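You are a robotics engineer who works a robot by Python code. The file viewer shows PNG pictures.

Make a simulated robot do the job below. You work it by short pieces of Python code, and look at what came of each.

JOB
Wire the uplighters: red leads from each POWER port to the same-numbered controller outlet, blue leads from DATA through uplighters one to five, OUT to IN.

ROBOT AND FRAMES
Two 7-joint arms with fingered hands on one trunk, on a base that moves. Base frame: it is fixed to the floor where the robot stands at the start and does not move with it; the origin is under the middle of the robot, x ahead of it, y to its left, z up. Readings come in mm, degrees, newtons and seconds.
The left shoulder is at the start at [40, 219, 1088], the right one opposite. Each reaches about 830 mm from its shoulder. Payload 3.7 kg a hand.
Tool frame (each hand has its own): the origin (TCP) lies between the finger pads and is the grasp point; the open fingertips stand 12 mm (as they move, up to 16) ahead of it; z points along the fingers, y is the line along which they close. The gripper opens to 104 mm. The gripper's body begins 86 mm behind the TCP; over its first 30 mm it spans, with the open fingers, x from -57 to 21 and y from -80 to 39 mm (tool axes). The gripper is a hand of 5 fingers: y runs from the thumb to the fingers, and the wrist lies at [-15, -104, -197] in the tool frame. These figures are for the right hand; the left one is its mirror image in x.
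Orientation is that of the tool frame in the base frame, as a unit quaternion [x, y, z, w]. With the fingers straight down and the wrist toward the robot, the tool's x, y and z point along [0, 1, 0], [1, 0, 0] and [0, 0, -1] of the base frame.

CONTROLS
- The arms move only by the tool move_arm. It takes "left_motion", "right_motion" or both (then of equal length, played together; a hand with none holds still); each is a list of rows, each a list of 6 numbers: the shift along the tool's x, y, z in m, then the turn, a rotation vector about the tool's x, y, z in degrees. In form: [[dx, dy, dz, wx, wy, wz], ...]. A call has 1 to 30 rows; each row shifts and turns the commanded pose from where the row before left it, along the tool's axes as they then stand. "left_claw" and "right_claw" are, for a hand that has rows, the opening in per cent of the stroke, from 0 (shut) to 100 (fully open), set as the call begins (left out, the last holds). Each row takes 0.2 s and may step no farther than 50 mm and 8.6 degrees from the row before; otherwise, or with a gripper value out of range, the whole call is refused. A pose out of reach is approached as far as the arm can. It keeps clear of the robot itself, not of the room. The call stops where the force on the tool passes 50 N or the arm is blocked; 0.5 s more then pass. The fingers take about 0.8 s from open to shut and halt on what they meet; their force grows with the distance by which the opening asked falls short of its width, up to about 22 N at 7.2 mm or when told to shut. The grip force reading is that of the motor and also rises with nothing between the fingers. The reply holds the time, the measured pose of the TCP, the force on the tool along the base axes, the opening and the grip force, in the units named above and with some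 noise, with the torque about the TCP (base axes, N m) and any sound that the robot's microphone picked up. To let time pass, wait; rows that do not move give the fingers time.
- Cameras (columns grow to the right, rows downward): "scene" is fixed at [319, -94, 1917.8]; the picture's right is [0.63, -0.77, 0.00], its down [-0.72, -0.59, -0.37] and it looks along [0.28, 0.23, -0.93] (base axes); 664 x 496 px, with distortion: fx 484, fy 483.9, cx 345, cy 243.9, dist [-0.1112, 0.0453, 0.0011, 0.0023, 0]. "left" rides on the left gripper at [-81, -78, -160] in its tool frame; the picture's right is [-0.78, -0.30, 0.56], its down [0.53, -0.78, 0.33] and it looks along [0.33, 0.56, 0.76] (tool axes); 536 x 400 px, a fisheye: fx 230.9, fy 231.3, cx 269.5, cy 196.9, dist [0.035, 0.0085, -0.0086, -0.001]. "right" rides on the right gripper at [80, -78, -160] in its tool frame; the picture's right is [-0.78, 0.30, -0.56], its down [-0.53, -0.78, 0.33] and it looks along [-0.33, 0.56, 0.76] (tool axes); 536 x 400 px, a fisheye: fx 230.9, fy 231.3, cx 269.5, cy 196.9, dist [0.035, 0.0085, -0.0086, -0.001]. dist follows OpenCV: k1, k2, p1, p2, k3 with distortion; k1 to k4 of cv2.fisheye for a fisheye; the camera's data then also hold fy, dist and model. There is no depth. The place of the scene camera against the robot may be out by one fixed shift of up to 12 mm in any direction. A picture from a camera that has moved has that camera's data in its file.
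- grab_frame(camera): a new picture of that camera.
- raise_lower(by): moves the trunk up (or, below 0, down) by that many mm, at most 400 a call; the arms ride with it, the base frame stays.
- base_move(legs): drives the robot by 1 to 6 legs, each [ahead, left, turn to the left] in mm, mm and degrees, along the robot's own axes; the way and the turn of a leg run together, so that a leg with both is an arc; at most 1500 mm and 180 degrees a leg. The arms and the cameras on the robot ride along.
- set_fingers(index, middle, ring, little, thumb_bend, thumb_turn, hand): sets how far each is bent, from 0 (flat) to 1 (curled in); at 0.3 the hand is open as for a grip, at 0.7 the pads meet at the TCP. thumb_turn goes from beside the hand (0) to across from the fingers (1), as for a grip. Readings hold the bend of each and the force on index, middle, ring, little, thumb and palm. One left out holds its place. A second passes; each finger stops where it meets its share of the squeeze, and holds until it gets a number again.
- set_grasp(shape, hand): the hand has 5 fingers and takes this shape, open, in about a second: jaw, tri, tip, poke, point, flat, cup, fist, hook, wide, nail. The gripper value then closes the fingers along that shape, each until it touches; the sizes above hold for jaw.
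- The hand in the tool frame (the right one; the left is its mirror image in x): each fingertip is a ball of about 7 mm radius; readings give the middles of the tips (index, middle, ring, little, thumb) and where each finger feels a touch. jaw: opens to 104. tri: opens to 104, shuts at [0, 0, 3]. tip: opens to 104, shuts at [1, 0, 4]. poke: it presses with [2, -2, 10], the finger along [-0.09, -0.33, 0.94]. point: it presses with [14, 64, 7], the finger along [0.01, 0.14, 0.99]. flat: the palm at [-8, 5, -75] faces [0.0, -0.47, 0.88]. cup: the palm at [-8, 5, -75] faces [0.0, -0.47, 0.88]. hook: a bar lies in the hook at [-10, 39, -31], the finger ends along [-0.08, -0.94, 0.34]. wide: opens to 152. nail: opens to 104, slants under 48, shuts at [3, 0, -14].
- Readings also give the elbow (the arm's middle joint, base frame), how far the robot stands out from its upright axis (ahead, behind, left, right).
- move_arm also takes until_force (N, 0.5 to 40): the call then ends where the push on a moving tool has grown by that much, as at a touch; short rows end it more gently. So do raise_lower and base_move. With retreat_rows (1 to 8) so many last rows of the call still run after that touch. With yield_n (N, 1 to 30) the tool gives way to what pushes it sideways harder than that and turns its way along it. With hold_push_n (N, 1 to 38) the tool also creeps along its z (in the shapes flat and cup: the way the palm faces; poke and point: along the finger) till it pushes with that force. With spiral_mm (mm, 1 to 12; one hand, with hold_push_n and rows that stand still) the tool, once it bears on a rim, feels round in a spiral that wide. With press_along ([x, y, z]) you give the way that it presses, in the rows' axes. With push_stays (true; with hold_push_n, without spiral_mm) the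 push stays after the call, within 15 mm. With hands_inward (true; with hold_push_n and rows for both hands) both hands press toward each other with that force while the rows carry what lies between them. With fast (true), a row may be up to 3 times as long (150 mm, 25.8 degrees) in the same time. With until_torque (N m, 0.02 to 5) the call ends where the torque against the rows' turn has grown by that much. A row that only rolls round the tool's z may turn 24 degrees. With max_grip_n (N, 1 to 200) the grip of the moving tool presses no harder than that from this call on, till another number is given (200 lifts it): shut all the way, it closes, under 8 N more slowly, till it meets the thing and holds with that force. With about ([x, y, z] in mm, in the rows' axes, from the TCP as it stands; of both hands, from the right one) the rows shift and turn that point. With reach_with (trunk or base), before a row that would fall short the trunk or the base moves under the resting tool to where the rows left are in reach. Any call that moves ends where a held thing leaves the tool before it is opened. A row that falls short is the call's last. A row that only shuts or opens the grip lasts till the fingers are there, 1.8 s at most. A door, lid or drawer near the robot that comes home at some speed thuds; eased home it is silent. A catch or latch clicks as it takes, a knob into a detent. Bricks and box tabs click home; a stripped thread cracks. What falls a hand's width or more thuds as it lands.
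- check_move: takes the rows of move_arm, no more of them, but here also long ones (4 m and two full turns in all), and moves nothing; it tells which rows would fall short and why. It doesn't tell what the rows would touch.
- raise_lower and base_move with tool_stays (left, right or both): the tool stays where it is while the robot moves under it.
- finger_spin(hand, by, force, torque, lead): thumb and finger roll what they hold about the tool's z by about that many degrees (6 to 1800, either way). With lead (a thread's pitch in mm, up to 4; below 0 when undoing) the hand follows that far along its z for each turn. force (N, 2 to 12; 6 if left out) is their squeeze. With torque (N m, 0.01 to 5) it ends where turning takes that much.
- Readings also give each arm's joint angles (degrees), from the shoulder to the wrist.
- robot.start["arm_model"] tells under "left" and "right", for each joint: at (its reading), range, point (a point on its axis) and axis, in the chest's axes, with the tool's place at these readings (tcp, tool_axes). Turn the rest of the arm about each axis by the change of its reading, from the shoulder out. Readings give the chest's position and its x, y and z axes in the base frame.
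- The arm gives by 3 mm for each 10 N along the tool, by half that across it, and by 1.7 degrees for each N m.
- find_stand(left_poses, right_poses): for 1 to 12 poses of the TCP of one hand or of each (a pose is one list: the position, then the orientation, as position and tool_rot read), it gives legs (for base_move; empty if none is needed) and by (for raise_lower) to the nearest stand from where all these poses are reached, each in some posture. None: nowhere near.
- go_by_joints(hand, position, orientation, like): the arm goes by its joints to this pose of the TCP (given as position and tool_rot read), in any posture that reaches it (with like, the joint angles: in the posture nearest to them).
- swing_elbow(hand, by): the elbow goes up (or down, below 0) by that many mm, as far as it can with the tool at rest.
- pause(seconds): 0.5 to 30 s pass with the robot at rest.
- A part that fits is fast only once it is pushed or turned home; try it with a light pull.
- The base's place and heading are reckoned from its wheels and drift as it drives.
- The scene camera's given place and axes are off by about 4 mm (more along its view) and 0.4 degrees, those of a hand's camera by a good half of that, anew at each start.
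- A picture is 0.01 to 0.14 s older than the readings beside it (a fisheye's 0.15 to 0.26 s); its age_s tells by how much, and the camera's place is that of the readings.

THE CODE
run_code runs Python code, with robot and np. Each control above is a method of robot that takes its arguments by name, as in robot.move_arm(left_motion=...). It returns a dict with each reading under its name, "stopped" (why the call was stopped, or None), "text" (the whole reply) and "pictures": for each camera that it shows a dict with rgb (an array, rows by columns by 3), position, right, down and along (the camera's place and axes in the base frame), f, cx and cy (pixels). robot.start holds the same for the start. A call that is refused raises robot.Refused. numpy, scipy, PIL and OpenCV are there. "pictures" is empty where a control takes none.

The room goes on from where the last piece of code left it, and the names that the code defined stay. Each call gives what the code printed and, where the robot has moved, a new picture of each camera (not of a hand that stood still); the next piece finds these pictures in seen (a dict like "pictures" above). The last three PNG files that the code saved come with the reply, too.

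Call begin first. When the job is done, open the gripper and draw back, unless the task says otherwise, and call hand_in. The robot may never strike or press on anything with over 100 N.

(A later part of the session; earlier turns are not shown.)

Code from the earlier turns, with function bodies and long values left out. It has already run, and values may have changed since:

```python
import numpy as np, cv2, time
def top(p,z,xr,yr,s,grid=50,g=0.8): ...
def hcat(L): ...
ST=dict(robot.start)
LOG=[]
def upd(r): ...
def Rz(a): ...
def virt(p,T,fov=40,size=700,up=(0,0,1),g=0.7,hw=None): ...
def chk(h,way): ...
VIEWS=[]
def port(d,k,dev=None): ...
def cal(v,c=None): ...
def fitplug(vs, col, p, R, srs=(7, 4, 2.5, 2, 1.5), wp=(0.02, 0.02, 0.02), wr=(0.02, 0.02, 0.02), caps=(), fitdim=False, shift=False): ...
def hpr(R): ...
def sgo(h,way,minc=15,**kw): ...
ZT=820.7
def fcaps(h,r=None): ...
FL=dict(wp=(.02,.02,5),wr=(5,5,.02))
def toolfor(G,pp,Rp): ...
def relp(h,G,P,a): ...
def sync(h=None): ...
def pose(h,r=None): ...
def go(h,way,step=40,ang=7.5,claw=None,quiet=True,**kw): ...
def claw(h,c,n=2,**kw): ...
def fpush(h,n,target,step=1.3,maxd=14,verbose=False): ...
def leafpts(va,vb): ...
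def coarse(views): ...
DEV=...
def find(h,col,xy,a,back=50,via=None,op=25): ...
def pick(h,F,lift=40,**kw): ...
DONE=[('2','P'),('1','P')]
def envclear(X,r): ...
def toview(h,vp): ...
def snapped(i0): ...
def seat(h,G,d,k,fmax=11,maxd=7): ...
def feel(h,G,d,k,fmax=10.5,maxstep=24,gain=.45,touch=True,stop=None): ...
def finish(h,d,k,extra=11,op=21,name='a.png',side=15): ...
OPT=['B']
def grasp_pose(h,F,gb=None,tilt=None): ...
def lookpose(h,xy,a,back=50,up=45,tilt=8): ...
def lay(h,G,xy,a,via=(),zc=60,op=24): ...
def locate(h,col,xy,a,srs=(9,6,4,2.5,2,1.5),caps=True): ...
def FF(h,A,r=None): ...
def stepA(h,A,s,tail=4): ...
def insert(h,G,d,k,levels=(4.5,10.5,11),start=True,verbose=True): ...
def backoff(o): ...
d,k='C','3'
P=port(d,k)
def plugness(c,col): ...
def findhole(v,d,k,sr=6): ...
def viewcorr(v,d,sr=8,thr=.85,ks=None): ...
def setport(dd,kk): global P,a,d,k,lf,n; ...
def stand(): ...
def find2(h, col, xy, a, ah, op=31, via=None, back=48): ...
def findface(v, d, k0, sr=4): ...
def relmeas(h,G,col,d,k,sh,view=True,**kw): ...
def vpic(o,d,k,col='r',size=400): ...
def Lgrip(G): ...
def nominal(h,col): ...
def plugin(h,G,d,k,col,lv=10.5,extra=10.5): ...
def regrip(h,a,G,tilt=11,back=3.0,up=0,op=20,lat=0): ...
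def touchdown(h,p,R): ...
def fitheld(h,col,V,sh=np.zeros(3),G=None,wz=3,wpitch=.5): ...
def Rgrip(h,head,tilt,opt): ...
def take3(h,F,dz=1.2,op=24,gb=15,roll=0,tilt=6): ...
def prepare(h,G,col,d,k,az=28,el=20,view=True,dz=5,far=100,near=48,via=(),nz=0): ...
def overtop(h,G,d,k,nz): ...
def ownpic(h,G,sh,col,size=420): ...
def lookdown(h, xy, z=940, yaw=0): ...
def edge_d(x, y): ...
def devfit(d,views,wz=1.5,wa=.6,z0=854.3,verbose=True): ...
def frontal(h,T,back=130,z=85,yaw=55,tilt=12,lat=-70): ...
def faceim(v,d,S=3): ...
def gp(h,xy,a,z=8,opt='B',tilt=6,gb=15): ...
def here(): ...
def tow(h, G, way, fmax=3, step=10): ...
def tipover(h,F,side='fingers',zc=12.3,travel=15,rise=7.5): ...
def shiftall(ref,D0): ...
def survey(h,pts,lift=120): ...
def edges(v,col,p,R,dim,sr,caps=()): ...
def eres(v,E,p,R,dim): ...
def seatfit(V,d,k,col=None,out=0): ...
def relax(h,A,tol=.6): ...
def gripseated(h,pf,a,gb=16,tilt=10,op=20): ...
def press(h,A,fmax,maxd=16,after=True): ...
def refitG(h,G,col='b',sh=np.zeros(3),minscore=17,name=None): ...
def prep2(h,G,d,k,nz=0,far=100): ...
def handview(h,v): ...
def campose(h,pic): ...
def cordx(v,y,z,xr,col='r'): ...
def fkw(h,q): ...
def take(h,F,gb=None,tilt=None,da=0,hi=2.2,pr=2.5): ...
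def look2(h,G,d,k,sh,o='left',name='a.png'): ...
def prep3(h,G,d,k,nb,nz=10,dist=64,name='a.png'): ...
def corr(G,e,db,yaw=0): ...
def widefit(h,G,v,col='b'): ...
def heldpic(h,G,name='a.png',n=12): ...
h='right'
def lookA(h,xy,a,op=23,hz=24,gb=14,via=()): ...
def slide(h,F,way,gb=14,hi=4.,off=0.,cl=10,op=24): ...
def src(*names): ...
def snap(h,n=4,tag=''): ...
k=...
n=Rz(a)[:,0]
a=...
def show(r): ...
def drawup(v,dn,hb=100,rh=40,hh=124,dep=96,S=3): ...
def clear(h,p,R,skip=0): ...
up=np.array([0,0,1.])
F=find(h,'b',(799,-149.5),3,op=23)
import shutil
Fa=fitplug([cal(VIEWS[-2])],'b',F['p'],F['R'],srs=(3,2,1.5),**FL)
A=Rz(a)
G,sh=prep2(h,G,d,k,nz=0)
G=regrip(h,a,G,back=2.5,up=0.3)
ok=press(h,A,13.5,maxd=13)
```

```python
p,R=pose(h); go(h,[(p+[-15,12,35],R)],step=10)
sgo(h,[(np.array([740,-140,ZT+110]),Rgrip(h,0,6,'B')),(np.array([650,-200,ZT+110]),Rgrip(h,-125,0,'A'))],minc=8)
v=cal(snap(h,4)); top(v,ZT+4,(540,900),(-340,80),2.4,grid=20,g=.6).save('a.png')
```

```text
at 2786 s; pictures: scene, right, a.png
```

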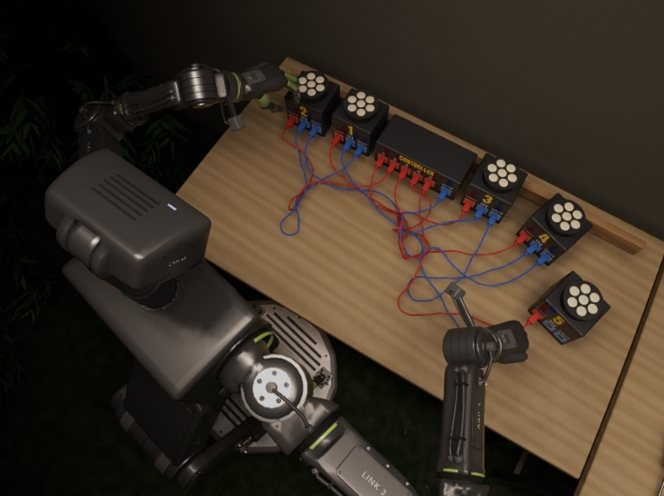

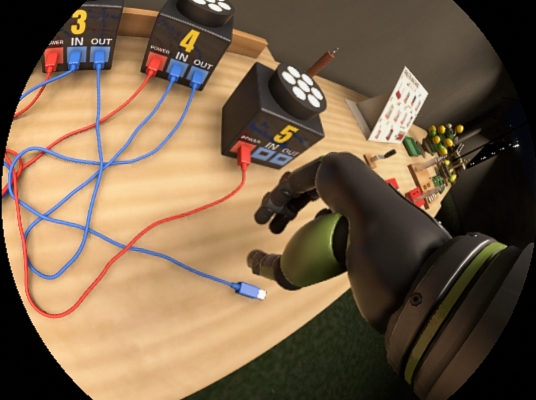

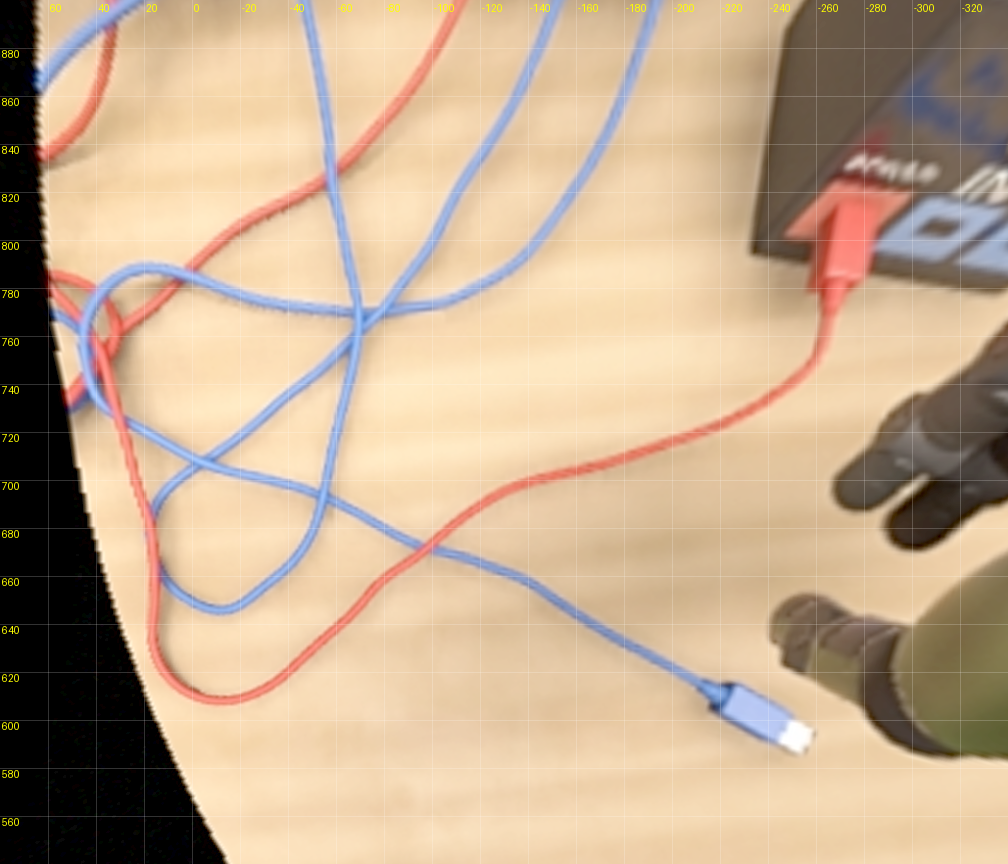

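```python
F=lookA(h,(596,-246),-118); print(F['ok'],F['p'],hpr(F['R']))
assert F['ok']
G=pick(h,F,lift=18,gb=14,pr=1.5)
way=[(590,-275,25,-112),(592,-305,25,-102),(612,-322,28,-80),(650,-318,30,-52),(685,-300,30,-25),(705,-288,28,-10)]
ok=tow(h,G,way); print(ok)
v=cal(snap(h,4)); top(v,ZT+3,(560,920),(-360,100),2.2,grid=50,g=.6).save('a.png')
```

```text
plug [ 596.62 -243.03  826.86] -119.6 [(56, 64)] 0.16
plug [ 596.06 -243.89  826.85] -119.6 [(40, 62)] 0.09
True [ 596.29 -243.55  826.85] [-119.62   -0.     -0.  ]
touch z 833.0 aim 832.7 [0.1, 0.1, 0.0, 0.0, 0.0, 0.0]
pressed 1.2 -2.8 [0.0, 0.0, 0.0, 0.0, 2.5, 0.1]
grip w 6.7 [11.9, 10.7, 0.0, 0.0, 24.1, 0.0] [[9.6, 5.7, 3.7], [-9.1, 6.8, 4.1], None, None, [1.2, -9.4, 3.8]]
lifted [11.7, 10.7, 0.0, 0.1, 22.5, 0.0] [0.6, -1.0, -0.2]
at [ 590. -275.  846.] F [ 0.22 -0.03 -0.38] [11.8, 9.4, 0.0, 0.0, 21.3, 0.0] None
at [ 592. -305.  845.] F [-0.19  0.15 -0.17] [11.4, 11.6, 0.0, 0.0, 22.8, 0.0] None
at [ 612. -322.  849.] F [-0.16  0.05 -0.31] [10.8, 11.0, 0.1, 0.0, 21.6, 0.1] None
at [ 650. -318.  850.] F [0.07 0.57 0.01] [12.0, 11.4, 0.0, 0.1, 23.0, 0.1] None
at [ 685. -300.  850.] F [ 0.25  0.14 -0.14] [11.7, 11.3, 0.0, 0.0, 22.9, 0.0] None
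at [ 705. -288.  849.] F [-0.02  0.02 -0.28] [12.7, 10.7, 0.0, 0.0, 23.2, 0.1] None
True
at 2817 s; pictures: scene, right, b.png, a.png
```

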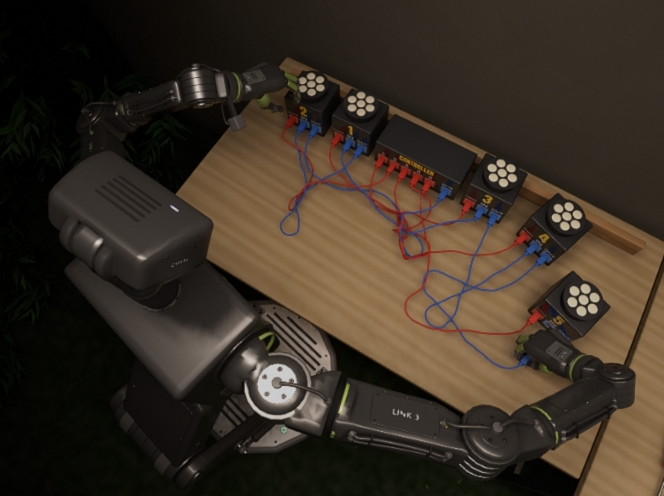

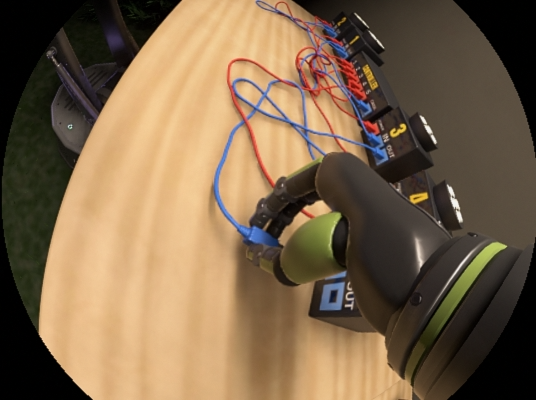

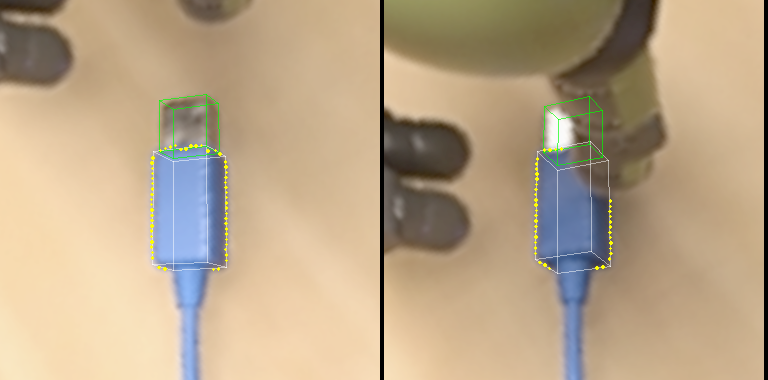

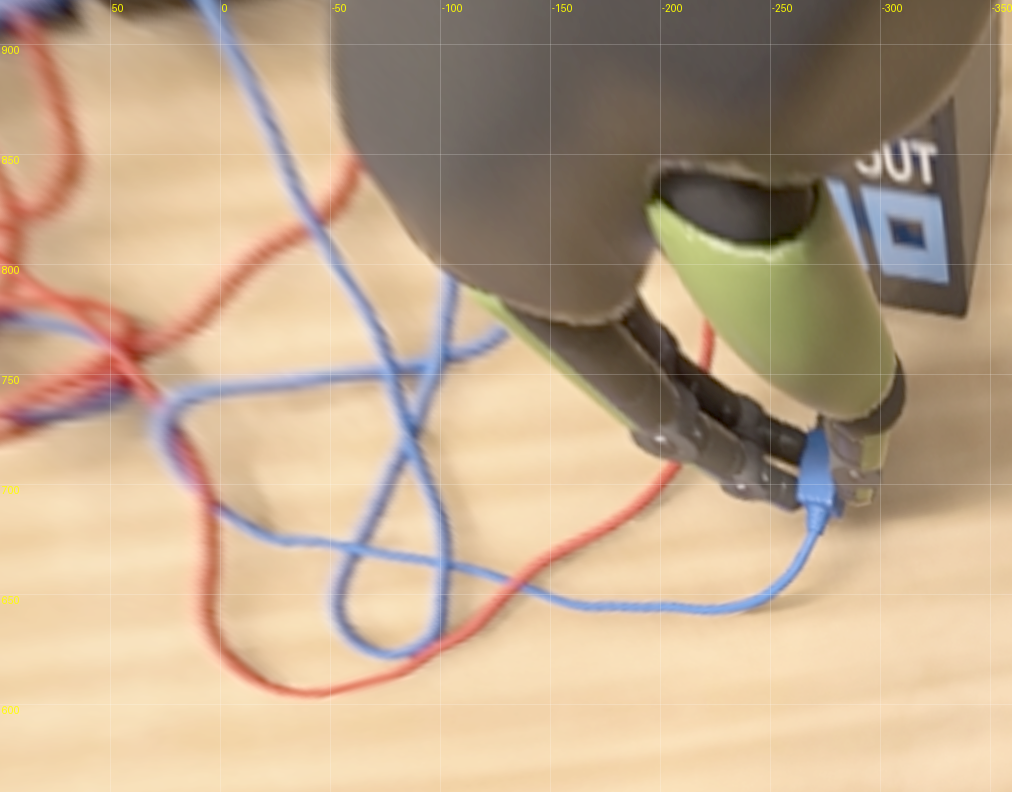

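```python
w=toolfor(G,np.array([708,-287,ZT+6.1]),Rz(-6)); print(clear(h,*w,skip=3))
sgo(h,[(w[0]+up*15,w[1]),(w[0]+up*7,w[1])],minc=2,step=8,ang=4)
r=go(h,[(w[0]-up*3,w[1])],step=1,until_force=1.2); print('laid at z',r[h+'_position'][2],w[0][2].round(1))
upd(robot.pause(seconds=1)); claw(h,17,5); claw(h,23,4); p,R=pose(h); go(h,[(p+up*16,R)],step=2); go(h,[(p+up*55,R)],step=10)
via=[(np.array([665,-275,ZT+105]),Rgrip(h,-40,0,'A')),(np.array([655,-270,ZT+110]),Rgrip(h,-110,0,'A')),(np.array([660,-275,ZT+85]),Rgrip(h,-8,8,'B'))]
sgo(h,via,minc=10); OPT[0]='B'
v=cal(snap(h,4)); top(v,ZT+6,(600,840),(-400,-160),3,grid=20,g=.6).save('a.png')
```

```text
(np.float64(24.2), 'table', 5)
laid at z 833.3 833.2
at 2835 s; pictures: scene, right, a.png
```

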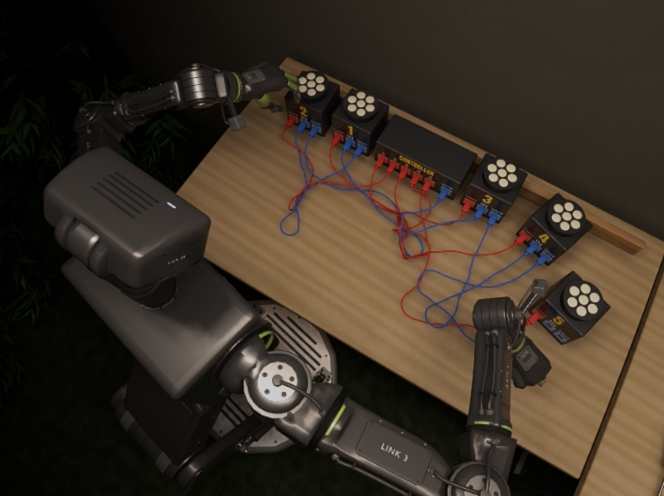

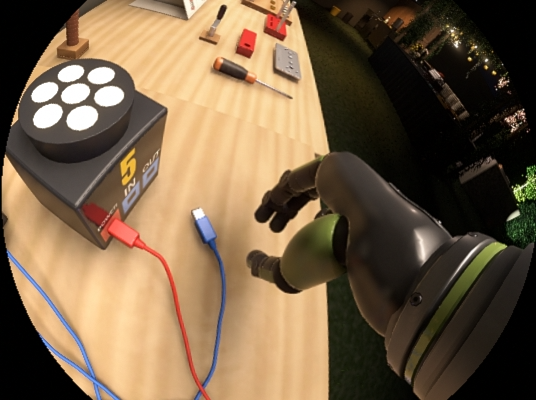

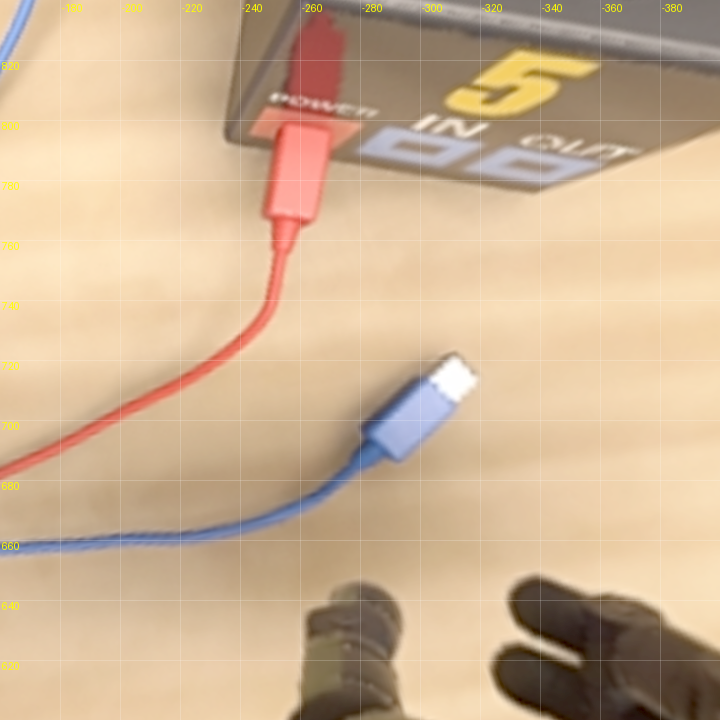

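```python
Fq=fitplug([v],'b',[709,-306,ZT+6.15],Rz(-49),srs=(5,4,2.5,2,1.5),caps=fcaps(h),**FL); print(Fq['p'],hpr(Fq['R']),Fq['n'])
for aa in(-50,-42,-35,-28):
    w=gp(h,Fq['p'],aa,gb=14); print(aa,clear(h,*w,skip=3),chk(h,[(w[0]+[0,0,40],w[1]),w]).split('\n')[0][:150])
src('find2'); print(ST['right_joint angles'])
```

```text
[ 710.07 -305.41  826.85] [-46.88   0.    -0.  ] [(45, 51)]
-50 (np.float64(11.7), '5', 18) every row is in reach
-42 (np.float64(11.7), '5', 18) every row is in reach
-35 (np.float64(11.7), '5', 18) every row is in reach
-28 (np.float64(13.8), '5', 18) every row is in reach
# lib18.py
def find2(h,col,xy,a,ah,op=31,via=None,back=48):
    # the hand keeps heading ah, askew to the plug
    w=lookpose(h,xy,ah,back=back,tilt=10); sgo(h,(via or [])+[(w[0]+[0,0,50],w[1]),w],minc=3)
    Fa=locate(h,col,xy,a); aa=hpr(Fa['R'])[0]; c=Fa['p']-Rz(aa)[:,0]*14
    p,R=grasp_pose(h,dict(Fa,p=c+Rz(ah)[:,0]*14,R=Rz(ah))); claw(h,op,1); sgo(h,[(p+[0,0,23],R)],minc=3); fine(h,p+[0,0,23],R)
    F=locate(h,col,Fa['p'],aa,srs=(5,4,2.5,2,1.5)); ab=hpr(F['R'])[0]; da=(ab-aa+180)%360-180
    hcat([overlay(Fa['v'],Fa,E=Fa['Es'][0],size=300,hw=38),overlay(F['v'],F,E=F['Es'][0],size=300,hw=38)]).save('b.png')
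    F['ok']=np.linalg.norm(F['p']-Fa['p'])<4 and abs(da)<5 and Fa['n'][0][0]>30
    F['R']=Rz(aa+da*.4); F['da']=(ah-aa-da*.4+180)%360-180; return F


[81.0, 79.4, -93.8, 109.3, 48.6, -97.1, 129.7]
at 2835 s; pictures: scene
```

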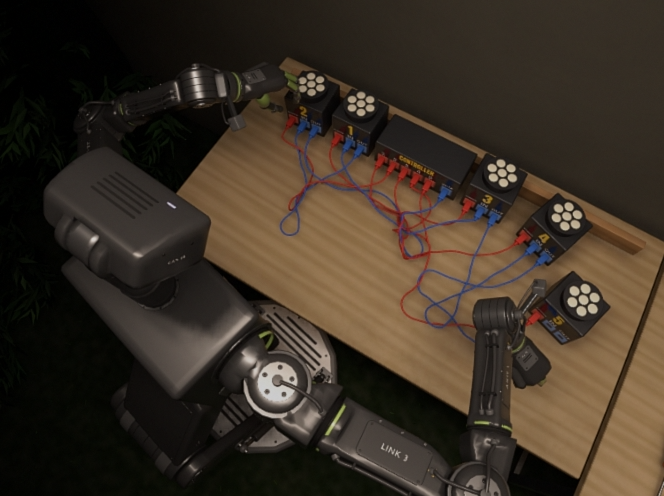

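```python
F=find(h,'b',Fq['p'][:2],-47,op=23); print(F['ok'],F['p'],hpr(F['R']),ST['right_joint angles'])
shutil.copy('a.png','b.png')
assert F['ok']
Fa=fitplug([cal(VIEWS[-2])],'b',F['p'],F['R'],srs=(3,2,1.5),**FL); F['p']=(F['p']+Fa['p'])/2
G=pick(h,F,lift=32,gb=14); G=corr(G,[0,0,0],[-2.3,0,0])
setport('5','I'); A=Rz(a); print(d,k,a,P)
G,sh=prep2(h,G,d,k,nz=0); print(sh,ST[h+'_finger forces'],ST[h+'_touch'])
```

```text
plug [ 709.82 -305.85  826.85] -47.3 [(54, 61)] 0.24
plug [ 710.57 -304.63  826.85] -46.8 [(39, 70)] 0.12
True [ 710.57 -304.63  826.85] [-47.11  -0.     0.  ] [76.9, 58.7, -91.5, 72.6, 62.8, -107.0, 150.5]
touch z 831.7 aim 832.7 [0.1, 0.5, 0.0, 0.1, 0.2, 0.0]
pressed 1.1 -3.8 [0.1, 0.0, 0.1, 0.1, 4.1, 0.0]
grip w 10.5 [10.4, 11.1, 0.0, 0.0, 22.3, 0.1] [[9.0, 7.4, 2.8], [-10.0, 7.3, 3.9], None, None, [0.7, -7.7, 3.1]]
lifted [10.5, 9.8, 0.1, 0.0, 20.4, 0.0] [0.0, 0.6, -0.3]
5 I -9.297234492915619 [ 784.45 -286.18  854.37]
at [ 686. -270.  863.] F [-0.02  0.13 -0.52] [10.3, 9.9, 0.2, 0.0, 20.2, 0.0] None
  cam shift [ 0.32  0.35 -0.15] [('I', 0.9), ('O', 0.87)] res 0.1
  scores [(20, -2.4), (19, -2.0), (18, -2.0), (18, -2.3)]
refit score 20 d [-0.48 -1.26  0.03] [-2.36  0.16  0.01] L 13.4 used
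F [-0.2   0.37 -0.02]
  scores [(20, 0.7), (19, 0.6), (19, 0.7), (18, 0.4)]
refit score 20 d [-0.58  0.2   0.05] [0.66 0.22 0.03] L 12.8 kept old
[ 0.33  0.36 -0.16] [10.1, 10.3, 0.0, 0.0, 20.3, 0.1] [[8.7, 8.0, 2.9], [-9.4, 7.0, 4.9], None, None, [-0.7, -7.8, 3.2]]
at 2862 s; pictures: scene, right, b.png, a.png
```

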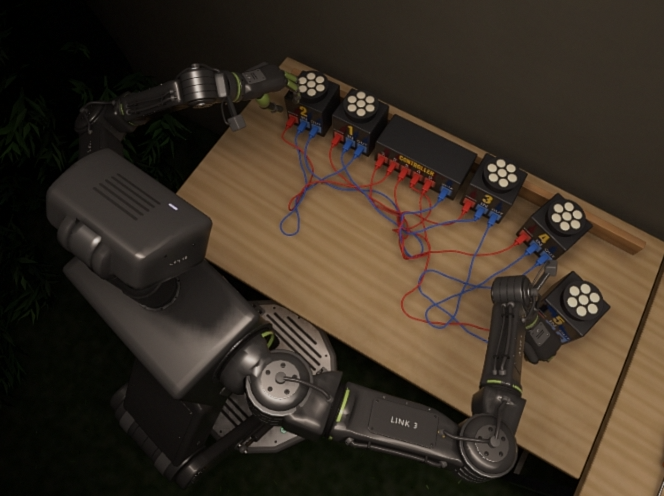

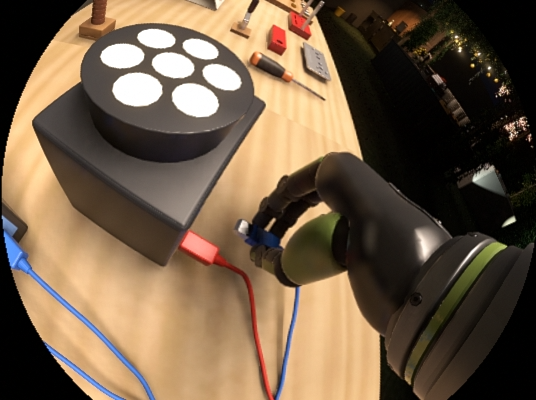

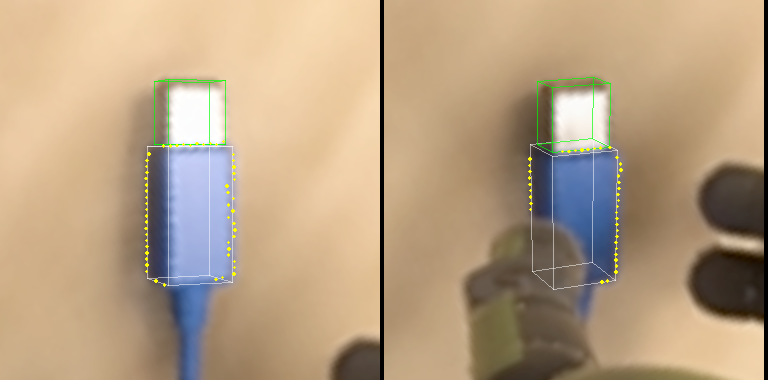

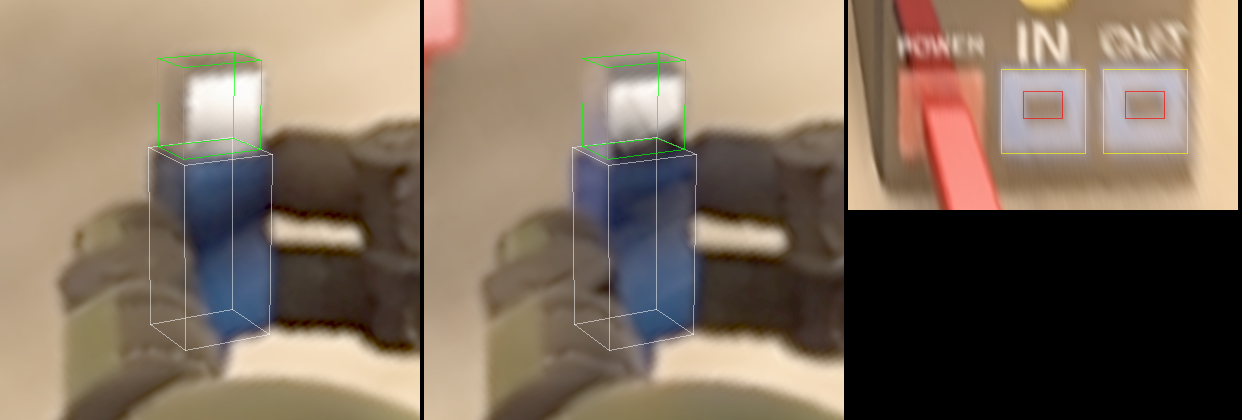

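```python
G=corr(G,[0,0,0],[-0.4,0.0,0],0.4)
ok=insert(h,G,d,k,levels=(4.5,7))
print(relp(h,G,P,a),ST[h+'_touch'])
```

```text
-13.5:(0.0 0.0 -0.2) -12.2:(-1.3 0.3 0.0) -10.9:(-4.0 -0.7 0.3) -10.1:(-4.5 -0.8 0.5) -9.3:(-7.4 -0.8 0.7) RELAX -12.3:(-3.6 -0.2 0.3) -13.9:(-0.9 -0.1 0.1) 
 -12.6:(-0.8 0.0 -0.2) -11.3:(-1.3 -0.4 -0.8) -10.0:(-2.7 -0.8 -1.8) -8.7:(-2.6 -1.0 -1.7) -7.4:(-3.6 -0.4 -1.1) -6.1:(-4.2 -0.9 -1.3) -4.8:(-3.3 -1.5 -1.4) -3.5:(-3.9 -1.3 -1.6) -2.2:(-5.6 -1.0 -1.4) -1.4:(-7.0 -2.2 -1.3)
snap [] [10.3, 10.7, 0.0, 0.0, 19.2, 0.0] T [ 0.03  0.09 -0.05]
[-3.06 -0.16 -0.43] [[8.6, 7.6, 3.3], [-8.3, 6.6, 2.9], None, None, [-1.2, -8.5, 3.3]]
at 2890 s; pictures: scene, right
```

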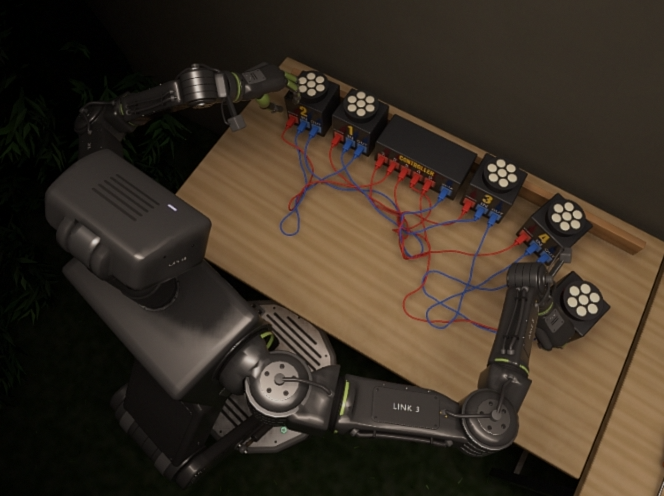

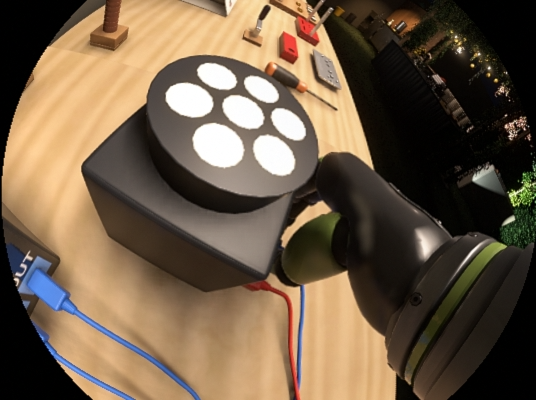

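```python
fpush(h,n,-.8); G=regrip(h,a,G,back=3.5,up=0); ok=press(h,A,13.5,maxd=14); print(ok,relp(h,G,P,a))
if ok: v=finish(h,d,k,extra=10.5,op=20,side=10); Fs=seatfit([v],d,k); Fs=seatfit([v],d,'P')
```

```text
open [0.0, 0.0, 0.0, 0.1, 2.1, 0.0]
regrip [8.9, 11.5, 0.0, 0.0, 20.2, 0.0] [[7.7, 6.9, 3.5], [-5.9, 5.7, 4.6], None, None, [-0.3, -8.8, 2.9]] [-0.32 -0.72  0.21]
   !! heard: snap
2.0:(-5.1 -0.2 0.2) 4.0:(-7.4 -0.0 1.2) 6.0:(-7.0 -0.7 1.1) 8.0:(-9.9 -0.3 0.8) 9.3:(-11.1 -0.5 1.3) 10.1:(-9.7 -0.7 2.0) 11.4:(-9.6 -0.6 1.2)
snap [(2906.8, 'snap')] [11.7, 10.9, 0.1, 0.0, 21.0, 0.1] T [-0.02  0.05  0.01]
True [ 3.06 -1.12  1.93]
   [(-9.1), (0.6, (-11.2))]
open [0.0, 0.1, 0.0, 0.1, 0.2, 0.0] [0.4  0.27 0.  ]
5 I rel [-3.16 -0.36  0.01] hpr [-3.3   0.12 -2.82] [(43, 62)] 0.62
5 P rel [-3.09 -0.48  0.1 ] hpr [-2.54  0.42 -0.21] [(44, 65)] 0.26
at 2919 s; pictures: scene, right, a.png
```

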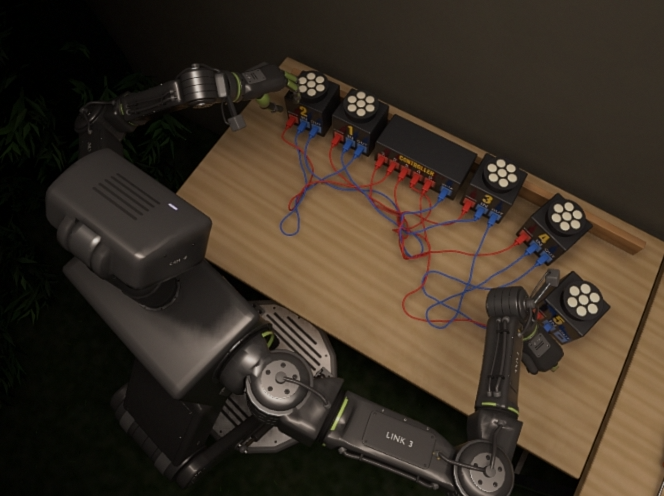

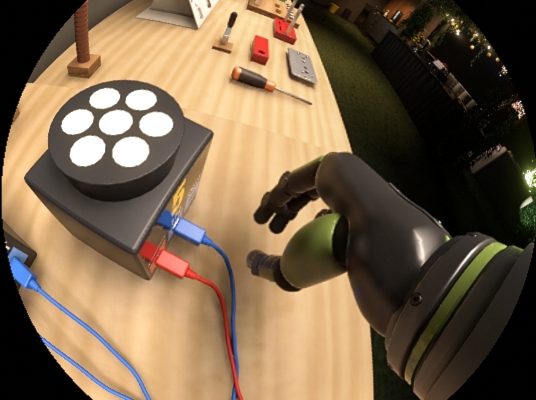

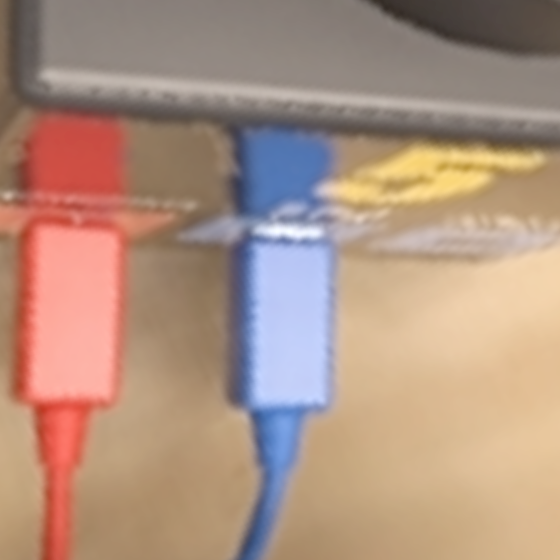

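```python
pf=P-n*2.8-A[:,1]*.3
G=gripseated(h,pf,a,gb=17,tilt=11)
f=relax(h,A); print(f)
out=[]; x=0; i0=len(LOG)
while x<9 and f[0]>-11.8:
    s=1.5 if f[0]>-8 else .8
    f=stepA(h,A,[s,0,0]); x+=s; out.append('%.1f:(%.1f %.1f %.1f)'%(x,*f))
print(' '.join(out)); print(snapped(i0),ST[h+'_finger forces'],ST[h+'_touch'])
v=finish(h,d,k,extra=0,op=20,side=10); Fs=seatfit([v],d,k); Fs=seatfit([v],d,'P')
```

```text
down [0.2 0.1 0.1] [0.0, 0.0, 0.0, 0.1, 1.0, 0.0] None
grip [9.8, 9.7, 0.0, 0.0, 20.4, 0.1] [[8.4, 7.3, 3.2], [-9.3, 7.6, 4.4], None, None, [0.5, -8.1, 2.8]] [0.31 0.29 0.22]
[-0.29  0.26  0.36]
1.5:(-2.9 0.4 0.7) 3.0:(-5.2 0.4 0.4) 4.5:(-5.4 0.8 0.8) 6.0:(-7.9 0.2 0.8) 7.5:(-8.5 0.1 0.7) 8.3:(-10.0 0.7 1.0) 9.1:(-12.2 1.1 0.3)
[] [9.8, 10.8, 0.0, 0.0, 21.6, 0.0] [[9.0, 6.6, 3.1], [-9.1, 7.2, 3.7], None, None, [-1.0, -8.0, 3.2]]
open [0.0, 0.1, 0.0, 0.0, 2.6, 0.0] [ 0.57 -1.08  0.51]
5 I rel [-1.59 -0.82 -0.04] hpr [-2.21 -0.09 -2.5 ] [(44, 62)] 0.51
5 P rel [-2.   -1.27  0.05] hpr [-2.83  0.2  -0.58] [(45, 64)] 0.28
at 2949 s; pictures: scene, a.png
```

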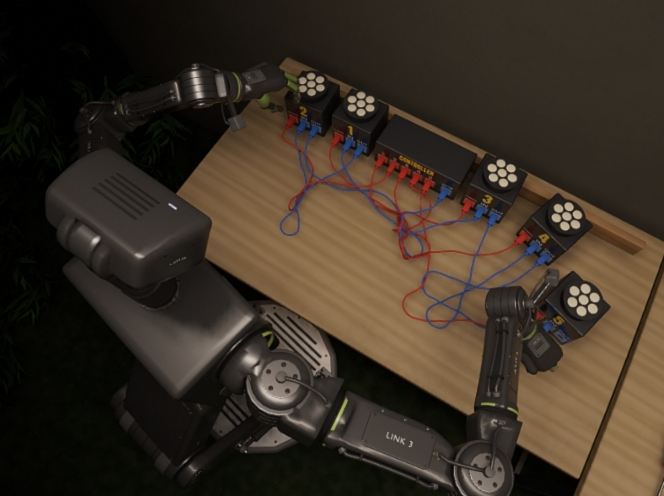

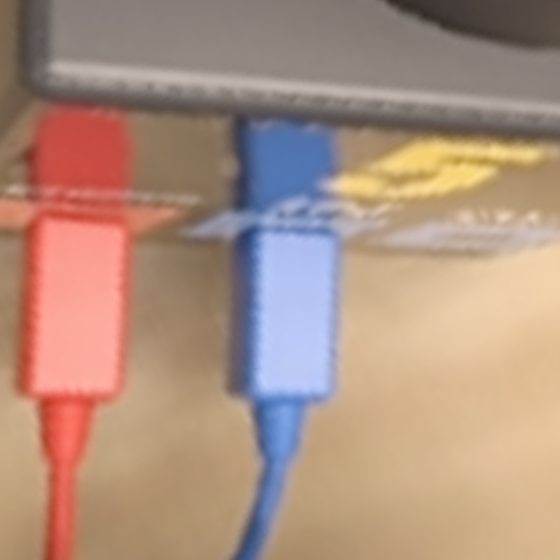

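```python
p,R=pose(h); go(h,[(p+[-20,0,50],R)],step=10)
print({x:DEV[x].round(1) for x in DEV}); print(DONE)
ims=[]; CK={}
for dn,kk in[('4','I'),('3','I'),('C','D'),('C','3')]:
    T=port(dn,kk); ad=DEV[dn][3]; Ad=Rz(ad)
    w=(T-Ad[:,0]*100-Ad[:,1]*(20 if dn!='4' else -5)+[0,0,62],Rgrip(h,ad,12,'B'))
    try:
        p,R=pose(h)
        sgo(h,([(np.array([700,-150,ZT+110]),R)] if dn=='4' else [])+[w],minc=8); v=cal(snap(h,8)); CK[dn+kk]=v
        ims.append(virt(v,T-Ad[:,0]*8,hw=62,size=560,up=Ad[:,0]))
    except Exception as e: print(dn,kk,'skip',str(e)[:120])
hcat(ims[:2]).save('a.png'); 
if len(ims)>2: hcat(ims[2:]).save('b.png')
```

```text
{'2': array([833.9, 484.3, 854.3,  11.9]), '1': array([864.6, 352. , 854.3,   8.6]), 'C': array([891.5, 171.1, 854.4,   8.6]), '3': array([923.8,  -7.1, 854.3,   8.7]), '4': array([ 926. , -159.8,  854.5,  -10.6]), '5': array([ 784.4, -286.2,  854.4,   -9.3])}
[('2', 'P'), ('1', 'P'), ('C', '1'), ('C', '2'), ('C', '3'), ('3', 'P'), ('C', '4'), ('4', 'P'), ('C', '5'), ('5', 'P'), ('3', 'I'), ('C', 'D'), ('1', 'I'), ('1', 'O'), ('2', 'I'), ('2', 'O'), ('3', 'O'), ('4', 'I'), ('4', 'O'), ('5', 'I')]
at 2959 s; pictures: scene, right, a.png, b.png
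```

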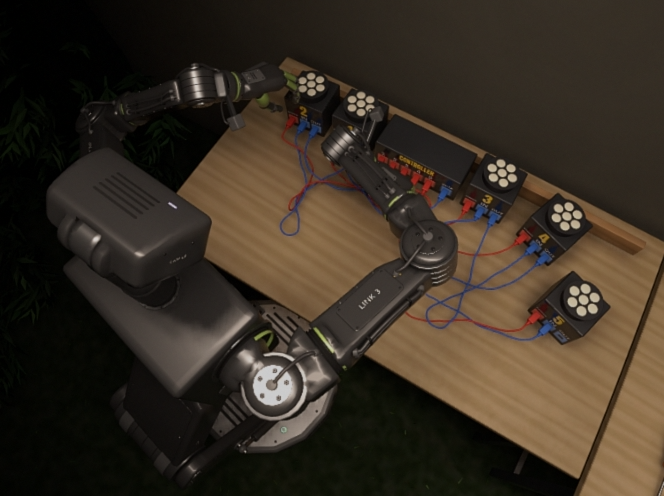

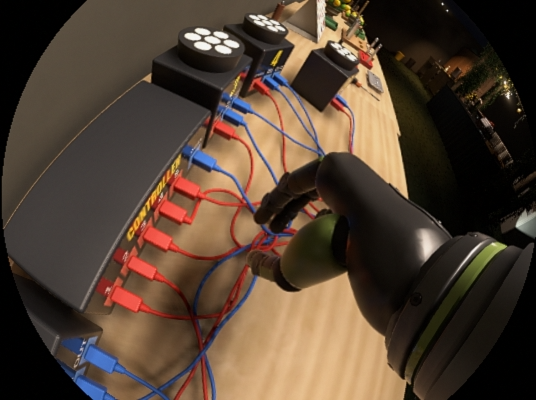

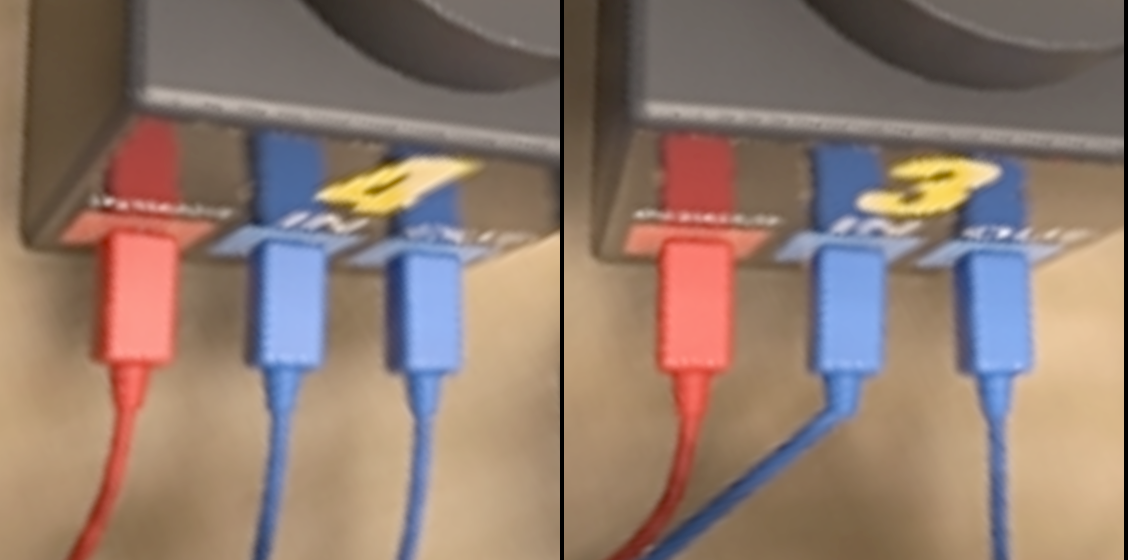

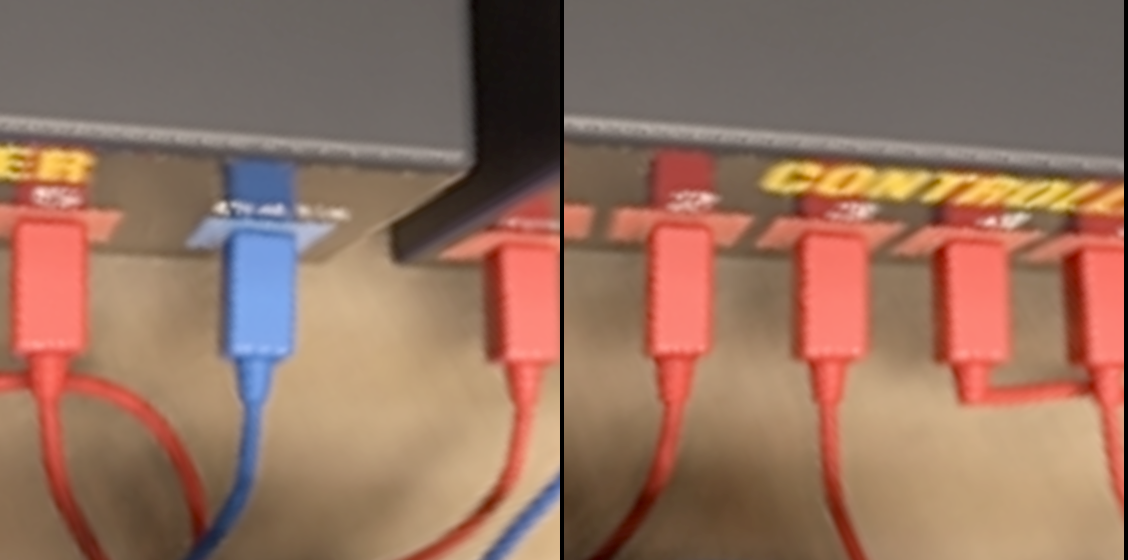

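```python
ims=[]
v=CK['C3']; T=port('C','1'); ims.append(virt(v,T-Rz(8.6)[:,0]*8,hw=50,size=480,up=Rz(8.6)[:,0]))
sgo(h,[(np.array([700,60,ZT+150]),Rgrip(h,0,12,'B'))],minc=10); vo=cal(snap(h,8))
sgo(h,[(np.array([660,-110,ZT+170]),Rgrip(h,-130,0,'A'))],minc=10); vo2=cal(snap(h,8))
hl='left'; sync(hl)
for dn in '21':
    T=port(dn,'I'); ad=DEV[dn][3]; Ad=Rz(ad)
    w=(T-Ad[:,0]*100+Ad[:,1]*20+[0,0,66],Rgrip(hl,ad,12,'B'))
    try:
        sgo(hl,[w],minc=8); v=cal(snap(hl,8)); CK[dn+'I']=v
        ims.append(virt(v,T-Ad[:,0]*8,hw=62,size=560,up=Ad[:,0]))
    except Exception as e: print(dn,'skip',str(e)[:200])
hcat(ims).save('a.png')
top(vo,ZT+8,(600,960),(-150,480),2.4,grid=0,g=.6).save('b.png')
```

```text
2 skip left hand would fall short: row 4 (row 4: joint 6, 7 at its end (1 is at the shoulder); short by 7.0 mm and 8.0 degrees; another posture of the arm reaches the last pose; with reach_with the robot loo
1 skip left hand would fall short: row 4 (row 4: joint 6, 7 at its end (1 is at the shoulder); short by 10.0 mm and 8.0 degrees; another posture of the arm reaches the last pose; with reach_with the robot lo
at 2964 s; pictures: scene, right, a.png, b.png
```

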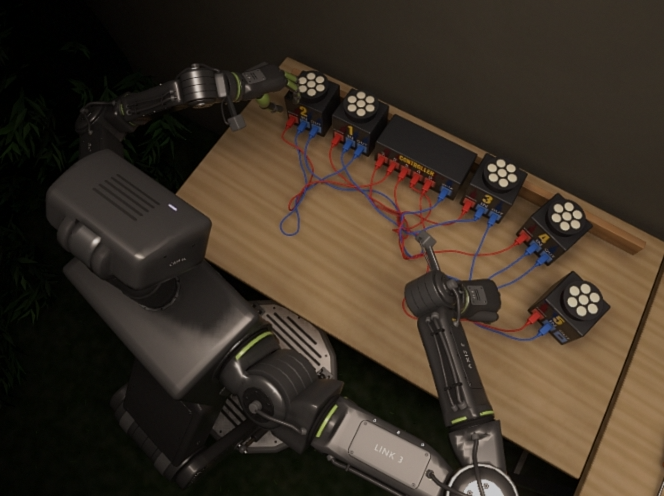

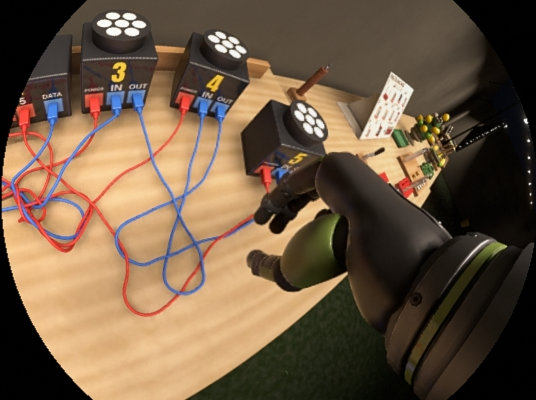

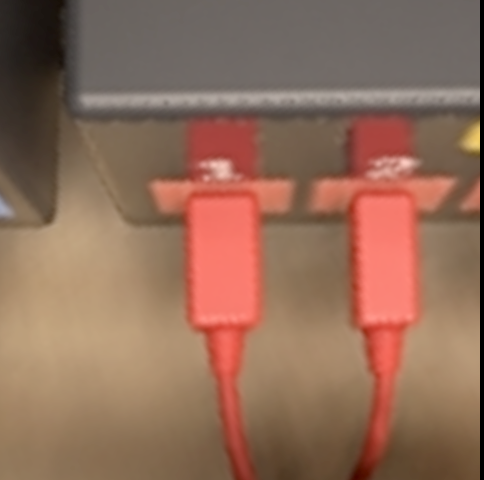

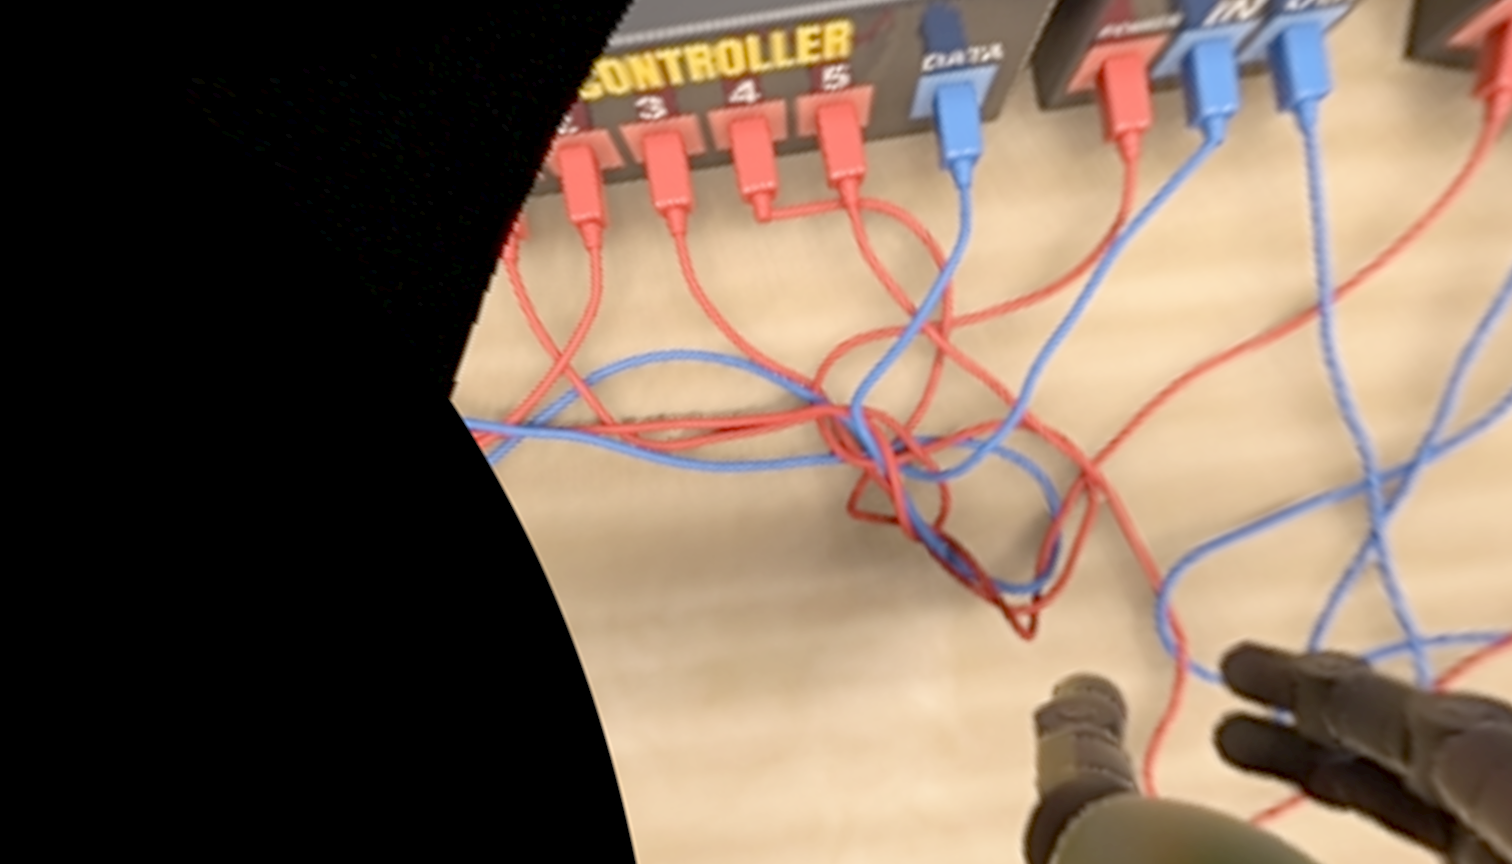

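```python
ims=[]; p,R=pose(hl); print(p,hpr(R))
for dn,yy in (('2',470),('1',345)):
    T=port(dn,'I'); ad=DEV[dn][3]; Ad=Rz(ad)
    for aa in (ad-25,ad-45,ad-65):
        w=(T-Ad[:,0]*110+Ad[:,1]*35+[0,0,75],Rgrip(hl,aa,12,'B'))
        try:
            sgo(hl,[w],minc=8); v=cal(snap(hl,8)); CK[dn+'I']=v
            ims.append(virt(v,T-Ad[:,0]*8,hw=62,size=560,up=Ad[:,0])); print(dn,aa); break
        except Exception as e: print(dn,aa,'skip',str(e)[:100])
if ims: hcat(ims).save('a.png')
TV=[]
for w in [(np.array([690,20,ZT+95]),Rgrip(h,0,10,'B')),(np.array([745,-10,ZT+85]),Rgrip(h,-115,0,'A')),(np.array([705,70,ZT+95]),Rgrip(h,30,15,'B'))]:
    try: sgo(h,[w],minc=10); TV.append(cal(snap(h,10)))
    except Exception as e: print('skip',str(e)[:100])
hcat([virt(x,np.array([765,115,ZT+12]),hw=105,size=760,up=(1,0,0),g=.55) for x in TV[:2]]).save('b.png')
if len(TV)>2: virt(TV[2],np.array([765,115,ZT+12]),hw=105,size=900,up=(1,0,0),g=.55).save('c.png')
```

```text
[ 766.   467.1 1019.5] [ 72.49   0.03 159.98]
2 -13.056060978214598
1 -16.421017339180707
at 2977 s; pictures: scene, right, left, a.png, b.png, c.png
```

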